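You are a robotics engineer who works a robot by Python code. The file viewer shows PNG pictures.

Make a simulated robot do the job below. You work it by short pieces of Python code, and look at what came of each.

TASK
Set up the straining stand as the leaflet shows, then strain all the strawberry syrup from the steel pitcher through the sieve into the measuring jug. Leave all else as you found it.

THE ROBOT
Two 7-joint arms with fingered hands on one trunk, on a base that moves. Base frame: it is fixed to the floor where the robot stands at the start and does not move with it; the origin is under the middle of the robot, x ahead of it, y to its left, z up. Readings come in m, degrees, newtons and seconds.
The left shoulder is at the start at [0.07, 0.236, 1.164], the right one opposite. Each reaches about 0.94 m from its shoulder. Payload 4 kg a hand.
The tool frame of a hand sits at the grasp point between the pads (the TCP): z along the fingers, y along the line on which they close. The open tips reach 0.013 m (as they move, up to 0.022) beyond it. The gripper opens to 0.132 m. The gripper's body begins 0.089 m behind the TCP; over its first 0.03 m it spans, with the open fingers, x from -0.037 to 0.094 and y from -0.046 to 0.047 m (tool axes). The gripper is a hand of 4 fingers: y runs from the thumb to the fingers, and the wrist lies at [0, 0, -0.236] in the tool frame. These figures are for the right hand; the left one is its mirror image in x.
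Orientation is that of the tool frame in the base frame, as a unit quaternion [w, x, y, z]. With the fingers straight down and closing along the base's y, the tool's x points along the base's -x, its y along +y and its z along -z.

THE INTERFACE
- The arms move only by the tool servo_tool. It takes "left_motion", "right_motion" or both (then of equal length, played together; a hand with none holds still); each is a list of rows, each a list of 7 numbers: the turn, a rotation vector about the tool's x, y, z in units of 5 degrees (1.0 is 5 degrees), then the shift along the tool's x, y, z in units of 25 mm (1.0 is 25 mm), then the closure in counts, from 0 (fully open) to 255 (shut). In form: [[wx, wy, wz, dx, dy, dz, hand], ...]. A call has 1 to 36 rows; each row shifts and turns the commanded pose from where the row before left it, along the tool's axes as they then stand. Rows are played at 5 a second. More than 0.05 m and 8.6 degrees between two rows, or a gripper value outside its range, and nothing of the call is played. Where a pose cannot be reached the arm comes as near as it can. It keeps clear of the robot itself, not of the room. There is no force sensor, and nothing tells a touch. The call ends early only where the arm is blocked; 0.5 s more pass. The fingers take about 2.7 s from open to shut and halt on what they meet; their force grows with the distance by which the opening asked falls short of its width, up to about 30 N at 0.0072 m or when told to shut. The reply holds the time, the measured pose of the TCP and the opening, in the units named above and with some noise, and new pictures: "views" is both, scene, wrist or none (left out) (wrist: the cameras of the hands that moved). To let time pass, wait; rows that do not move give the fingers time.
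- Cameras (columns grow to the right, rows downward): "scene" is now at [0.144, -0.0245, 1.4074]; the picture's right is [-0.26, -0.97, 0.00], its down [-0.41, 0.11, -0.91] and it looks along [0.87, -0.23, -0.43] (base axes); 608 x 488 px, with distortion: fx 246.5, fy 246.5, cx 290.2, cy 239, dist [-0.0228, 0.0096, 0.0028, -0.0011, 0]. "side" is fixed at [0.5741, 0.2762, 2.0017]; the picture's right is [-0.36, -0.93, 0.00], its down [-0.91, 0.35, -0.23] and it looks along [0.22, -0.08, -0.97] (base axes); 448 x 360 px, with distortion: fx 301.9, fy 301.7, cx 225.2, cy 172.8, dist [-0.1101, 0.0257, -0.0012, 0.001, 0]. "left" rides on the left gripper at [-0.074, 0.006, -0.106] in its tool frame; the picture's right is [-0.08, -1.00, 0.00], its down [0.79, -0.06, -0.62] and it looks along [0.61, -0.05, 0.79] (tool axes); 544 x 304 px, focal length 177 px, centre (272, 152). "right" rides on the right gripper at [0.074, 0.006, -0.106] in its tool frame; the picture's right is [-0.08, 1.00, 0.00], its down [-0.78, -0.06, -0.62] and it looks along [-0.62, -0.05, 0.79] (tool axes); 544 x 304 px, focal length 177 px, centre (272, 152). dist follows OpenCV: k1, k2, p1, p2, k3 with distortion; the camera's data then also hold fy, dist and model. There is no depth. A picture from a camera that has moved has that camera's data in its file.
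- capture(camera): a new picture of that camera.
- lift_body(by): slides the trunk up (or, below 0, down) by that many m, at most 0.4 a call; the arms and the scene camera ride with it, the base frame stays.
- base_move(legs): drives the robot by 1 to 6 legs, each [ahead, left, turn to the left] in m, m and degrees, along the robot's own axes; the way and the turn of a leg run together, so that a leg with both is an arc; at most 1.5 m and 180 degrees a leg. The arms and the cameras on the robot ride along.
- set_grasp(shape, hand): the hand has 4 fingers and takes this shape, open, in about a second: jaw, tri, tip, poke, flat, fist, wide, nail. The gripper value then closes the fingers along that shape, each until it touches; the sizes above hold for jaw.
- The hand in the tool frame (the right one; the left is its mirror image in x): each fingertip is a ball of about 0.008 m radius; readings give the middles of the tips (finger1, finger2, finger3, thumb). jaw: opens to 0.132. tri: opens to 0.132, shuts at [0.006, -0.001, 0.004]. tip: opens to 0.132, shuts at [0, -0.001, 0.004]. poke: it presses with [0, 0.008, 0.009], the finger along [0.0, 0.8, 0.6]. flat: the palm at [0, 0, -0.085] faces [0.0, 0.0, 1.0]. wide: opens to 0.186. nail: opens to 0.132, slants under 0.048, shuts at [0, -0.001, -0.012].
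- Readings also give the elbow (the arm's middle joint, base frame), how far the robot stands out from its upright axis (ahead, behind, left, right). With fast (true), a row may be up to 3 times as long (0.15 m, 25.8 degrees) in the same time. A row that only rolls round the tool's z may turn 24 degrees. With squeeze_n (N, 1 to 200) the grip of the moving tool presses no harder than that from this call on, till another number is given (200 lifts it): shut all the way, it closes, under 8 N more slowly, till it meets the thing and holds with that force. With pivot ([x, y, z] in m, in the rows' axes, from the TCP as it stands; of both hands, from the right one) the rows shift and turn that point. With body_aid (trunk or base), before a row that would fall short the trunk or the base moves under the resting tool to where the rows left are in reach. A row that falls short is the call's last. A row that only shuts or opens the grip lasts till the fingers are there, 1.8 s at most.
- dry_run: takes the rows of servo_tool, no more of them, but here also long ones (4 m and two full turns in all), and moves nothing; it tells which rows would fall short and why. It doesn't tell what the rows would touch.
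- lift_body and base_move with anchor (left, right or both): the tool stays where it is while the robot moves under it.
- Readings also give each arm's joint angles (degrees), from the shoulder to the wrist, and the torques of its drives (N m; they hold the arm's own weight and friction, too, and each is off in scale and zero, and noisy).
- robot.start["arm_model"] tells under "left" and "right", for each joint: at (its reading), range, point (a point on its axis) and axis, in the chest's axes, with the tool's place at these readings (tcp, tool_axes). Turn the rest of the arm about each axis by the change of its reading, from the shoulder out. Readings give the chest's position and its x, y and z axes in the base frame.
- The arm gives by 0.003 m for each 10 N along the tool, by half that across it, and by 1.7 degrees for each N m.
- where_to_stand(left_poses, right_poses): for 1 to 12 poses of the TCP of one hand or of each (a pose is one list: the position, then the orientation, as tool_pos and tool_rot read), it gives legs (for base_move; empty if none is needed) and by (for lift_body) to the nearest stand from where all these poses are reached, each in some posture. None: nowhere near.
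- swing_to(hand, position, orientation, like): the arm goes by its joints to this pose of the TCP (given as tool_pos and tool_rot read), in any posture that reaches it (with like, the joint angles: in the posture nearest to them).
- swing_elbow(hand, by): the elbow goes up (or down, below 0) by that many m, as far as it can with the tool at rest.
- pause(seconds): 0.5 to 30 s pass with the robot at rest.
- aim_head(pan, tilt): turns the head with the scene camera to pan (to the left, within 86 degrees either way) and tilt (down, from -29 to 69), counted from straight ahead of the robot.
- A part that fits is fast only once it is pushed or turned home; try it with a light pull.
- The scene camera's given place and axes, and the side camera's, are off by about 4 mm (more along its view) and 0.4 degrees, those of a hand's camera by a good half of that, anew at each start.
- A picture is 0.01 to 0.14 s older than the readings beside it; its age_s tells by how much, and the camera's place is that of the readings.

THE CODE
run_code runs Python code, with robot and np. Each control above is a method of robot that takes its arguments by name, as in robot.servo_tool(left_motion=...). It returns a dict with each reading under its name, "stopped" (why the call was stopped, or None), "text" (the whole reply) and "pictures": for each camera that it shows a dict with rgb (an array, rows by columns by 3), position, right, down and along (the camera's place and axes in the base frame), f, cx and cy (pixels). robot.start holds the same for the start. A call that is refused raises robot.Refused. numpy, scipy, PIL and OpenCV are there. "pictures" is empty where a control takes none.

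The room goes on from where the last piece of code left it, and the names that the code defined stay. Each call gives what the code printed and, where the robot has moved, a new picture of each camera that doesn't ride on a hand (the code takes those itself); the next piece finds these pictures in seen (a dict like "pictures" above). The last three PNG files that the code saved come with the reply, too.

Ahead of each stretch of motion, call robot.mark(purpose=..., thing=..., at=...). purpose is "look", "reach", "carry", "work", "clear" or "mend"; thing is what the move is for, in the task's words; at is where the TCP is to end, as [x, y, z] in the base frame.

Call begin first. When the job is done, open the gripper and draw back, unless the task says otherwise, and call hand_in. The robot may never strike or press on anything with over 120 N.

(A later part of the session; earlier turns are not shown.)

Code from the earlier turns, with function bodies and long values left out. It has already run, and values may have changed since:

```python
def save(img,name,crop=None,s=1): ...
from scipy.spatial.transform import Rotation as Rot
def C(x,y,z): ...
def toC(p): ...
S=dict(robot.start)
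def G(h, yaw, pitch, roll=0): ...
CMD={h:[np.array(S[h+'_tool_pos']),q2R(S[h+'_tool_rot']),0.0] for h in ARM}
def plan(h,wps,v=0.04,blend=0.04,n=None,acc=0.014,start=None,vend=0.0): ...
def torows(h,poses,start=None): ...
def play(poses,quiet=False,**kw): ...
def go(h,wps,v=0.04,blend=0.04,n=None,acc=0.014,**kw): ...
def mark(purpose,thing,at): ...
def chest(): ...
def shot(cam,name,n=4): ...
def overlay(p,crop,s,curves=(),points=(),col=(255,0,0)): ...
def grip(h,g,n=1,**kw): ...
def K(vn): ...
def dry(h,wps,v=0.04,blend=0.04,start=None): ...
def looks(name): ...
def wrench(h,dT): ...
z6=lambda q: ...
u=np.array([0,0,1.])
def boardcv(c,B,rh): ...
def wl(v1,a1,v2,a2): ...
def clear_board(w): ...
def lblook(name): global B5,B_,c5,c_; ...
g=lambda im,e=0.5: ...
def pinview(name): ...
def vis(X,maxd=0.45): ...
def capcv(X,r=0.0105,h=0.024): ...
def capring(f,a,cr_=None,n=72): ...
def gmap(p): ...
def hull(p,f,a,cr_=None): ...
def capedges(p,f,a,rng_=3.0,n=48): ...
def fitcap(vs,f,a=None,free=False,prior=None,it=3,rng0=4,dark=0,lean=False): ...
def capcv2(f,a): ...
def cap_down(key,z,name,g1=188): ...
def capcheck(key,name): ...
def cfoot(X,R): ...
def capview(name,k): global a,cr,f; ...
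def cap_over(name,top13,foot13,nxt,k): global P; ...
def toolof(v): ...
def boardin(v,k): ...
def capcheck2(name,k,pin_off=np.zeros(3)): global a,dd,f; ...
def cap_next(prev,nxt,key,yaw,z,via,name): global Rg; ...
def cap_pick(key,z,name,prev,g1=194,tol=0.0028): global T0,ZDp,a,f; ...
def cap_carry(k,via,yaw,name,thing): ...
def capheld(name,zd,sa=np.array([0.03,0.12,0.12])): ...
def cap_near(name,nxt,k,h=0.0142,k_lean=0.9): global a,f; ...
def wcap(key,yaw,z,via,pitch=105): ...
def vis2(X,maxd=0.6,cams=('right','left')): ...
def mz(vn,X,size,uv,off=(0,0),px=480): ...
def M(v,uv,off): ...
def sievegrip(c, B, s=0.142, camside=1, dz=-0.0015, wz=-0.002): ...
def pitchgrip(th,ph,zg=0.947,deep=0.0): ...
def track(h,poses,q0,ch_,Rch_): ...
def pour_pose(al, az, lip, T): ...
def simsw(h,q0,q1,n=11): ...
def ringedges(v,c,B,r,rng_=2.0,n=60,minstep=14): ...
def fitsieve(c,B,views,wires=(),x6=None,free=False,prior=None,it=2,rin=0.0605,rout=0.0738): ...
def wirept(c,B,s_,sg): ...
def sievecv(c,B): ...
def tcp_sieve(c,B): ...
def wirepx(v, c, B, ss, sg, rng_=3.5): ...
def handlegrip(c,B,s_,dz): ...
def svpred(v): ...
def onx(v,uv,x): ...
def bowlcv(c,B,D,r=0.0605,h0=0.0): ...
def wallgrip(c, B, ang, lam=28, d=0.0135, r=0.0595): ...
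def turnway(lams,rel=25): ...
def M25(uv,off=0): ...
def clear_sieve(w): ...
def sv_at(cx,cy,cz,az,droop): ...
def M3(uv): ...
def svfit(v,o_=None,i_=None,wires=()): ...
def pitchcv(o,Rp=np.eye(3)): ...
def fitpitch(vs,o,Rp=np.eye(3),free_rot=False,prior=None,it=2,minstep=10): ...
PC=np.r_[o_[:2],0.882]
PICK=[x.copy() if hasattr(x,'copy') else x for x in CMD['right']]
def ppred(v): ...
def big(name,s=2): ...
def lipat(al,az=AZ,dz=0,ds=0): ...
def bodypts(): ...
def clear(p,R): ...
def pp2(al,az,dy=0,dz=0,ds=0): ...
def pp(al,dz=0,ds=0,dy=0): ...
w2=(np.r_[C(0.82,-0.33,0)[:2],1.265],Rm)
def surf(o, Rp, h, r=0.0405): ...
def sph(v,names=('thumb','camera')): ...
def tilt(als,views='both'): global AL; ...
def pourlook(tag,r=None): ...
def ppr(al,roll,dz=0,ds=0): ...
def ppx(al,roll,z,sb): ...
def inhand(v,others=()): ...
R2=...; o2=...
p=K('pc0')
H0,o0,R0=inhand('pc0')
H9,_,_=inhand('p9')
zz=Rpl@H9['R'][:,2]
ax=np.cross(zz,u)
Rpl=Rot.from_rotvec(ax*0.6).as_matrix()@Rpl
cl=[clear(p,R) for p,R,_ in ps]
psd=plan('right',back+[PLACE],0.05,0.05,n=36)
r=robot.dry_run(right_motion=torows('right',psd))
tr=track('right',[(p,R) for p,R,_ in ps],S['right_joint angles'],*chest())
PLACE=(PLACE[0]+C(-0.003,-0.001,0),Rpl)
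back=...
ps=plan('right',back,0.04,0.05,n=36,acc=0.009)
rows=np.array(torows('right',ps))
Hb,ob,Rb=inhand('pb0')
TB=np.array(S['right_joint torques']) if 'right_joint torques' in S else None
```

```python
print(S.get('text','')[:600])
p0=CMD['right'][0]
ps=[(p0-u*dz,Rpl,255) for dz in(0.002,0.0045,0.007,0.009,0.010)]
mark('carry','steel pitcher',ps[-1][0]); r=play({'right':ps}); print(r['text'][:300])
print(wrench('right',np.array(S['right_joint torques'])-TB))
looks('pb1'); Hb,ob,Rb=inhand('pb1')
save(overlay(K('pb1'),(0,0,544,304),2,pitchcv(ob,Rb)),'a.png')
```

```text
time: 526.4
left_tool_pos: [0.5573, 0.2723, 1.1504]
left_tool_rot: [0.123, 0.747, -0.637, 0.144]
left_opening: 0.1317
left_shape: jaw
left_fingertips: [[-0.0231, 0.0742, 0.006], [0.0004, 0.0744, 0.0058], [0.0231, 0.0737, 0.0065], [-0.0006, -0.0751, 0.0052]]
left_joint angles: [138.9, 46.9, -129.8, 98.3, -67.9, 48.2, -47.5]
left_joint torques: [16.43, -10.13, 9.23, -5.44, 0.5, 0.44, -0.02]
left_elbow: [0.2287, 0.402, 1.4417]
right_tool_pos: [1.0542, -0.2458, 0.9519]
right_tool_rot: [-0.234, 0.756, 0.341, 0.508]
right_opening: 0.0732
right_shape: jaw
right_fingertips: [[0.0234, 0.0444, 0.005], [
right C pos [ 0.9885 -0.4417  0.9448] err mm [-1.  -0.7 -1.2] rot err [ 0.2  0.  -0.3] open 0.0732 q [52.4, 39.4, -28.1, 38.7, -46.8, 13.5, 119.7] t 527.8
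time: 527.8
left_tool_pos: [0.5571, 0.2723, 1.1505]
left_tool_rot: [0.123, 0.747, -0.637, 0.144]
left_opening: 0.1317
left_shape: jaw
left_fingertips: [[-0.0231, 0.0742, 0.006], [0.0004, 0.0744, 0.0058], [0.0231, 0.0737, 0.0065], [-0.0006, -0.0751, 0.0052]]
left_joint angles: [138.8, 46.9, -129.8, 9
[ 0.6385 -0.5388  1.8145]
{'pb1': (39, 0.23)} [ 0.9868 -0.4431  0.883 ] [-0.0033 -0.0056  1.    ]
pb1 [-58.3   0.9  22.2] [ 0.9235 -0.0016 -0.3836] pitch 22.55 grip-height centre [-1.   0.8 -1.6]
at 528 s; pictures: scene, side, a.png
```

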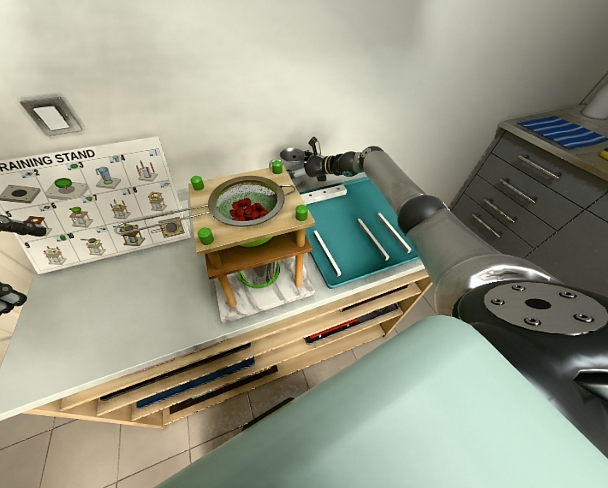

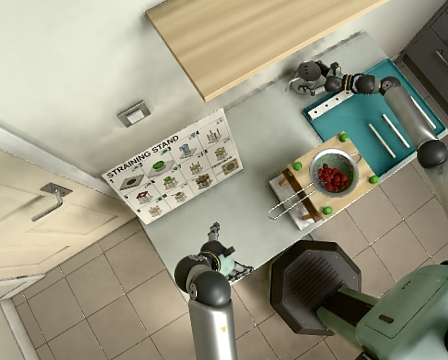

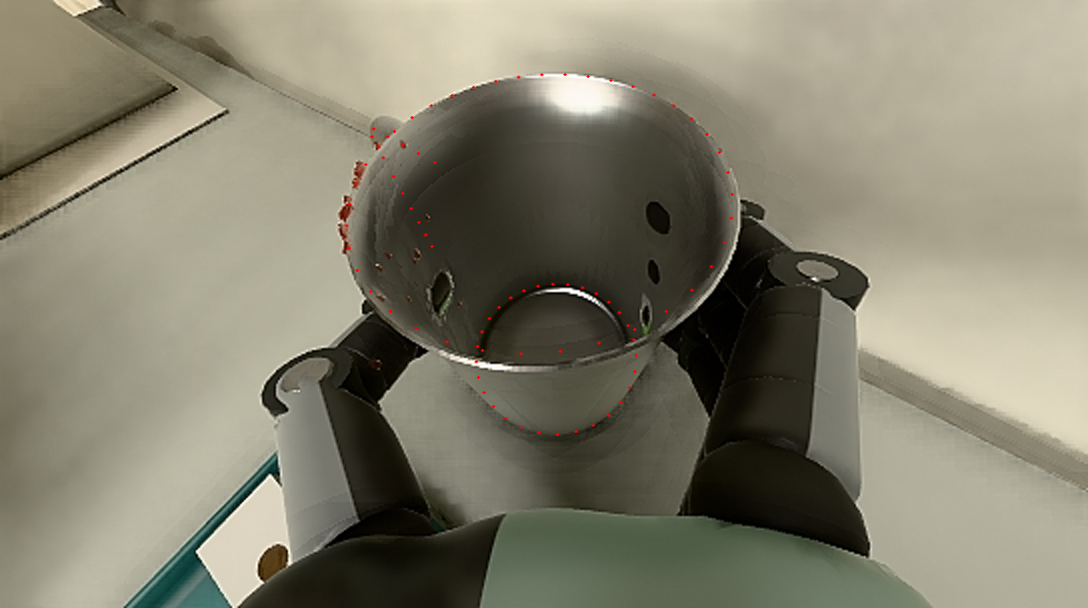

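```python
p0=CMD['right'][0]; pe=p0-0.11*Rpl[:,2]+C(-0.045,-0.04,0.085)
wps=[(p0-0.085*Rpl[:,2],Rpl,25),(pe,G('right',38,24),0)]
if dry('right',[(w[0],w[1],None) for w in wps]):
    mark('clear','steel pitcher',pe)
    grip('right',25,2); print(S['right_opening'])
    if S['right_opening']>0.108:
        go('right',wps,v=0.035,blend=0.04,acc=0.01)
looks('end0'); shot('left','lend',4)
save(big('end0'),'a.png'); save(big('t2'),'b.png'); save(big('lend')[::-1,::-1],'c.png')
```

```text
9 rows: every row is in reach
open 0.119 [[0.0224, 0.0675, 0.0052], [-0.0001, 0.0668, 0.0053], [-0.0233, 0.0683, 0.0043], [-0.0007, -0.0695, 0.0041]] t 529.8
0.119
right C pos [ 0.8636 -0.545   1.0706] err mm [-0.6 -1.2 -1.8] rot err [ 0.4  0.1 -0.2] open 0.1301 q [27.9, 64.6, -5.7, 77.2, -55.1, 13.4, 142.2] t 533.1
at 533 s; pictures: scene, side, a.png, b.png, c.png
```

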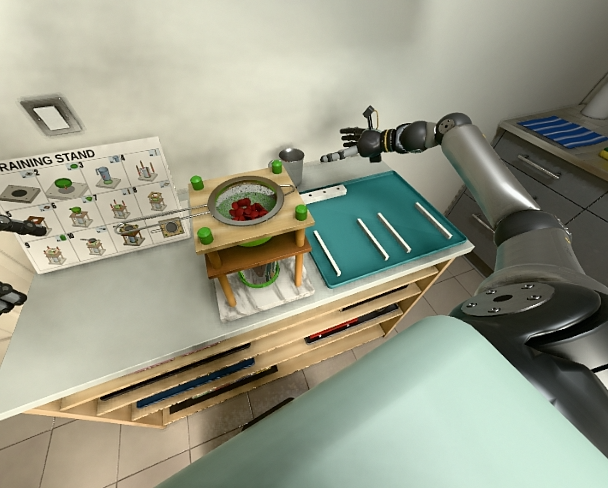

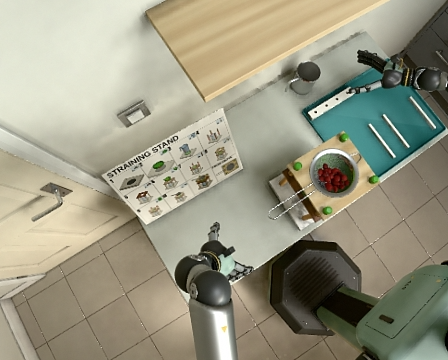

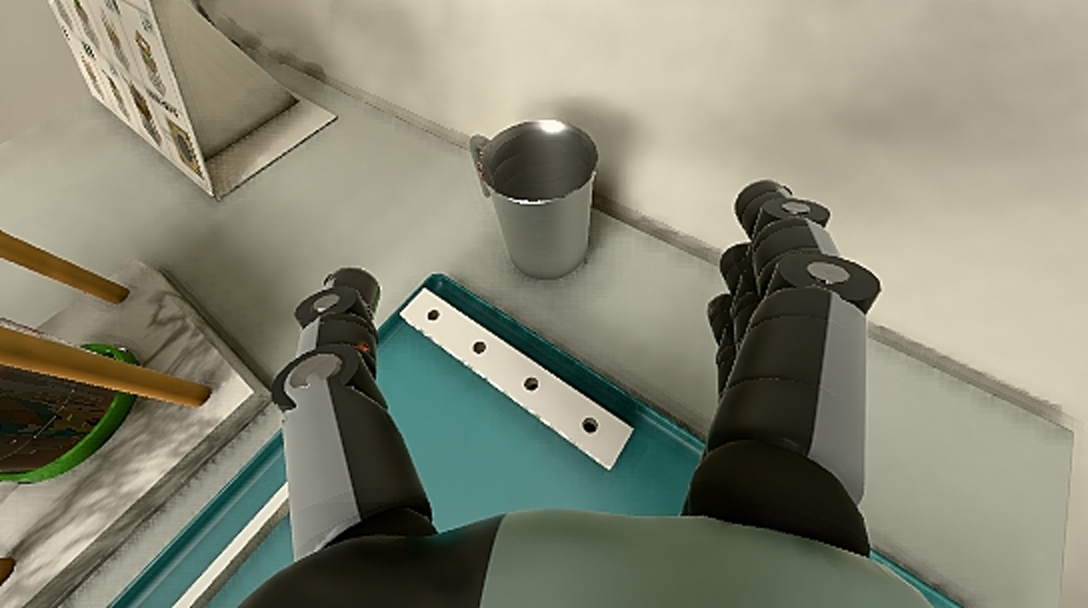

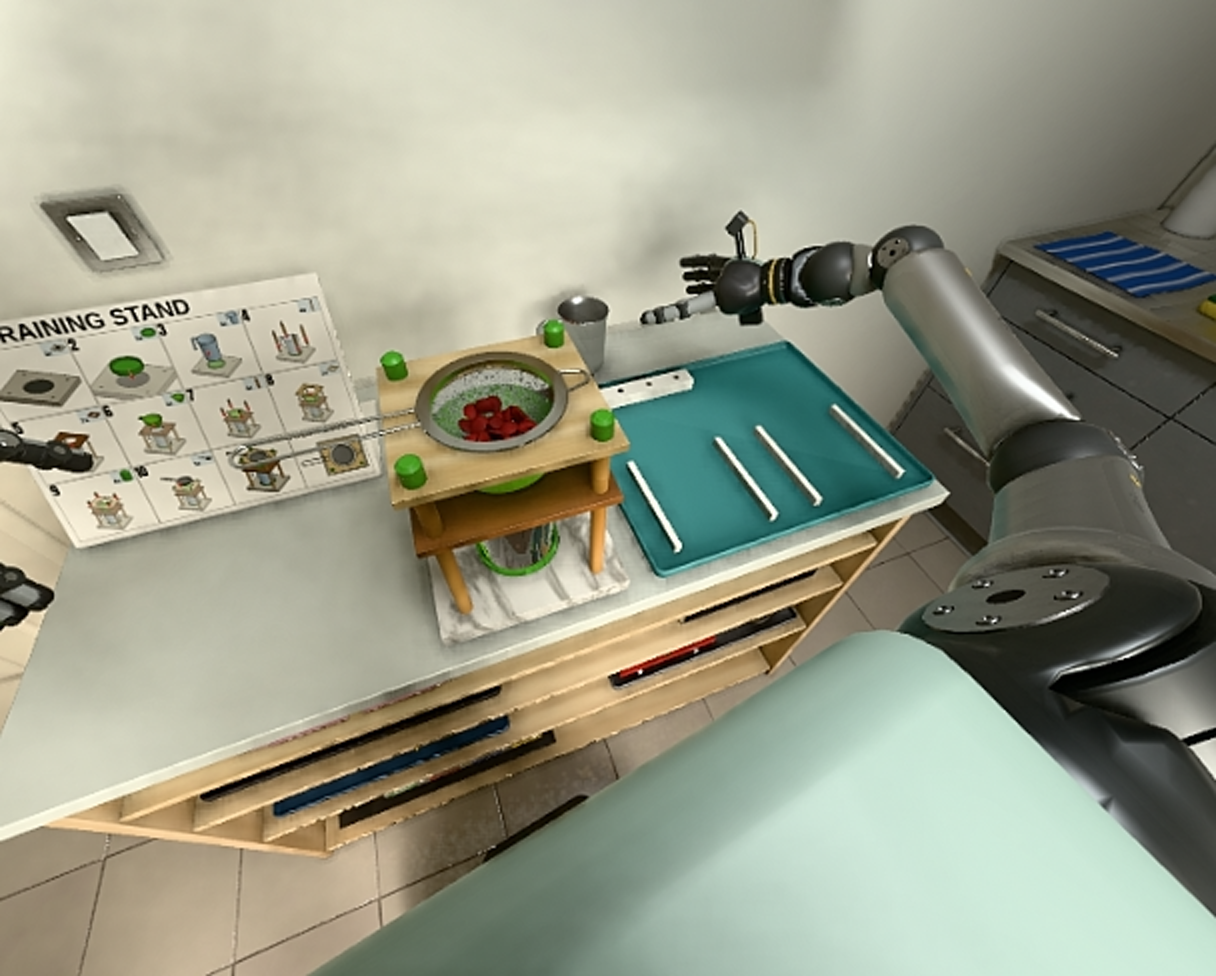

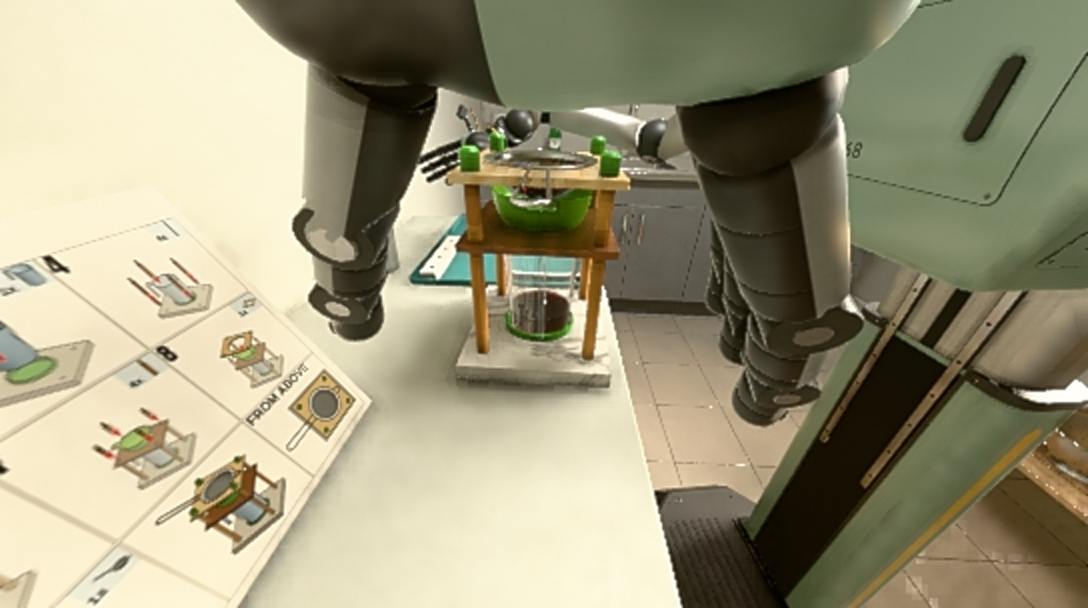

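```python
oe,Re=fitpitch(['end0','t1','t2'],np.r_[PC[:2],0.882]+C(-0.004,0,0)); print('pitcher shift mm',np.round(toC(oe-np.r_[PC[:2],0.882])*1000,1))
shot('left','lend',8); shot('scene','t2',8); shot('side','t1',8)
p=K('lend'); save(overlay(dict(p,rgb=g(p['rgb'],0.75)),(220,105,330,245),7)[::-1,::-1],'a.png')
save(overlay(K('t2'),(175,135,345,335),5),'b.png'); save(overlay(K('t1'),(250,50,400,240),5),'c.png')
```

```text
{'end0': (64, 0.28), 't1': (60, 0.28), 't2': (57, 0.16)} [ 0.9848 -0.4422  0.8826] [ 0.0009 -0.0002  1.    ]
pitcher shift mm [-6.1 -0.3  0.6]
at 533 s; pictures: a.png, b.png, c.png
```

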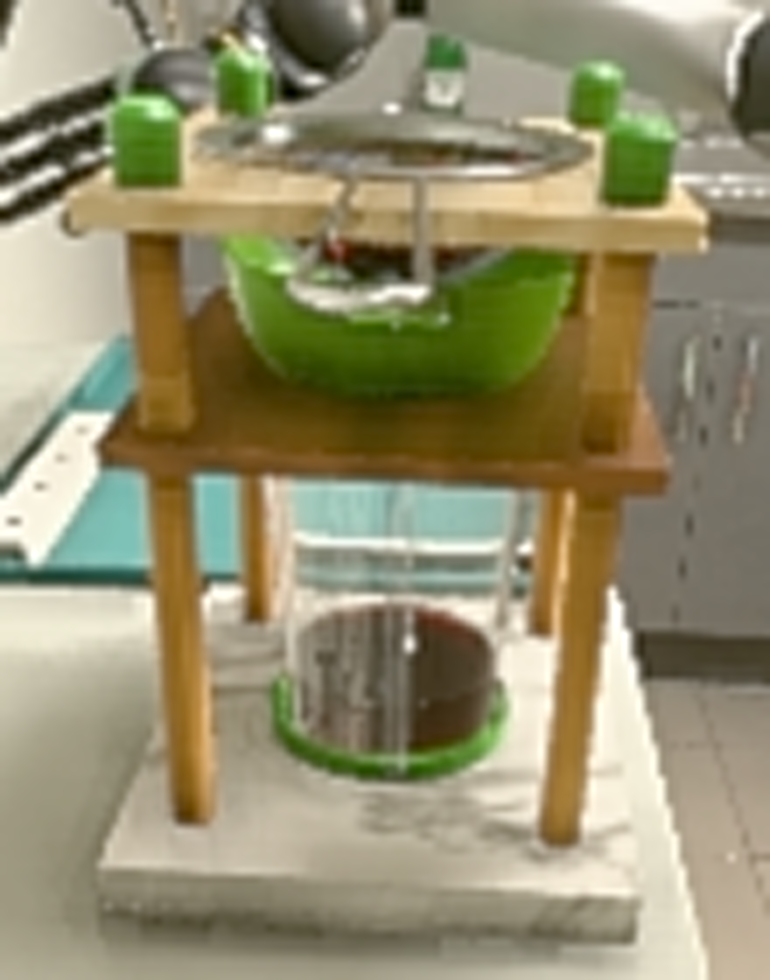

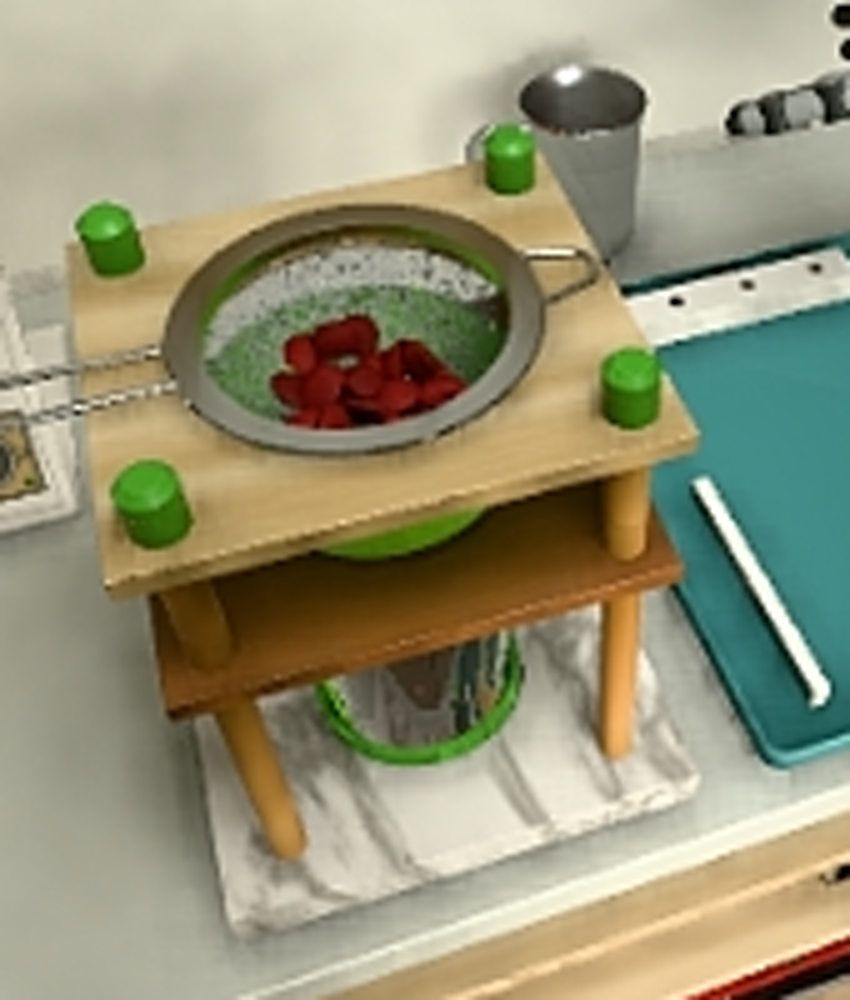

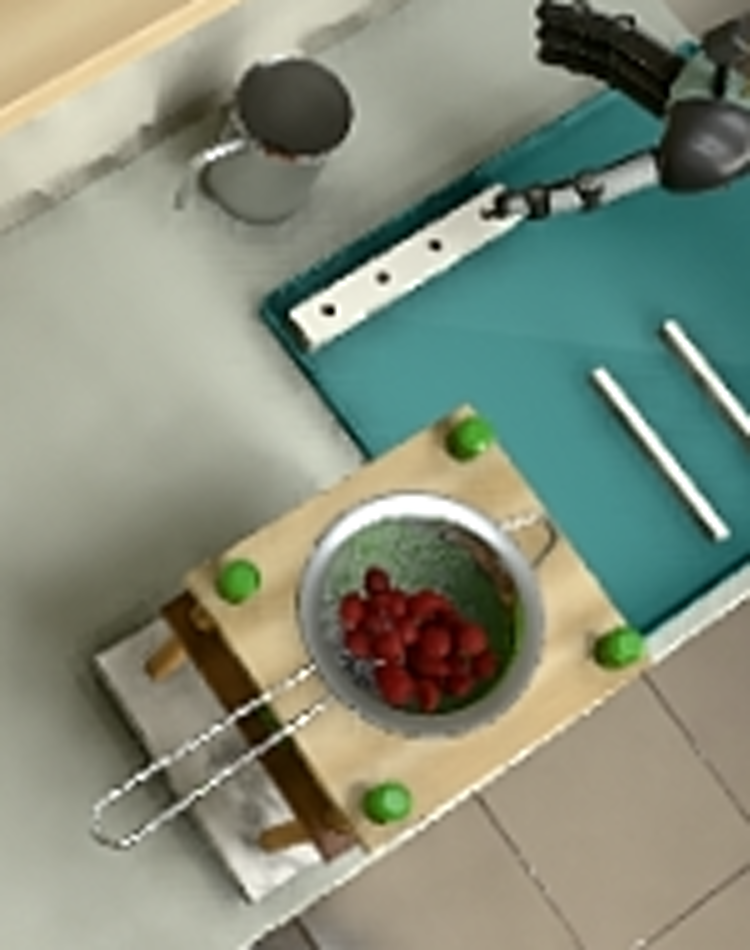

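Request:
hand_in()

```text
Handed in.
```

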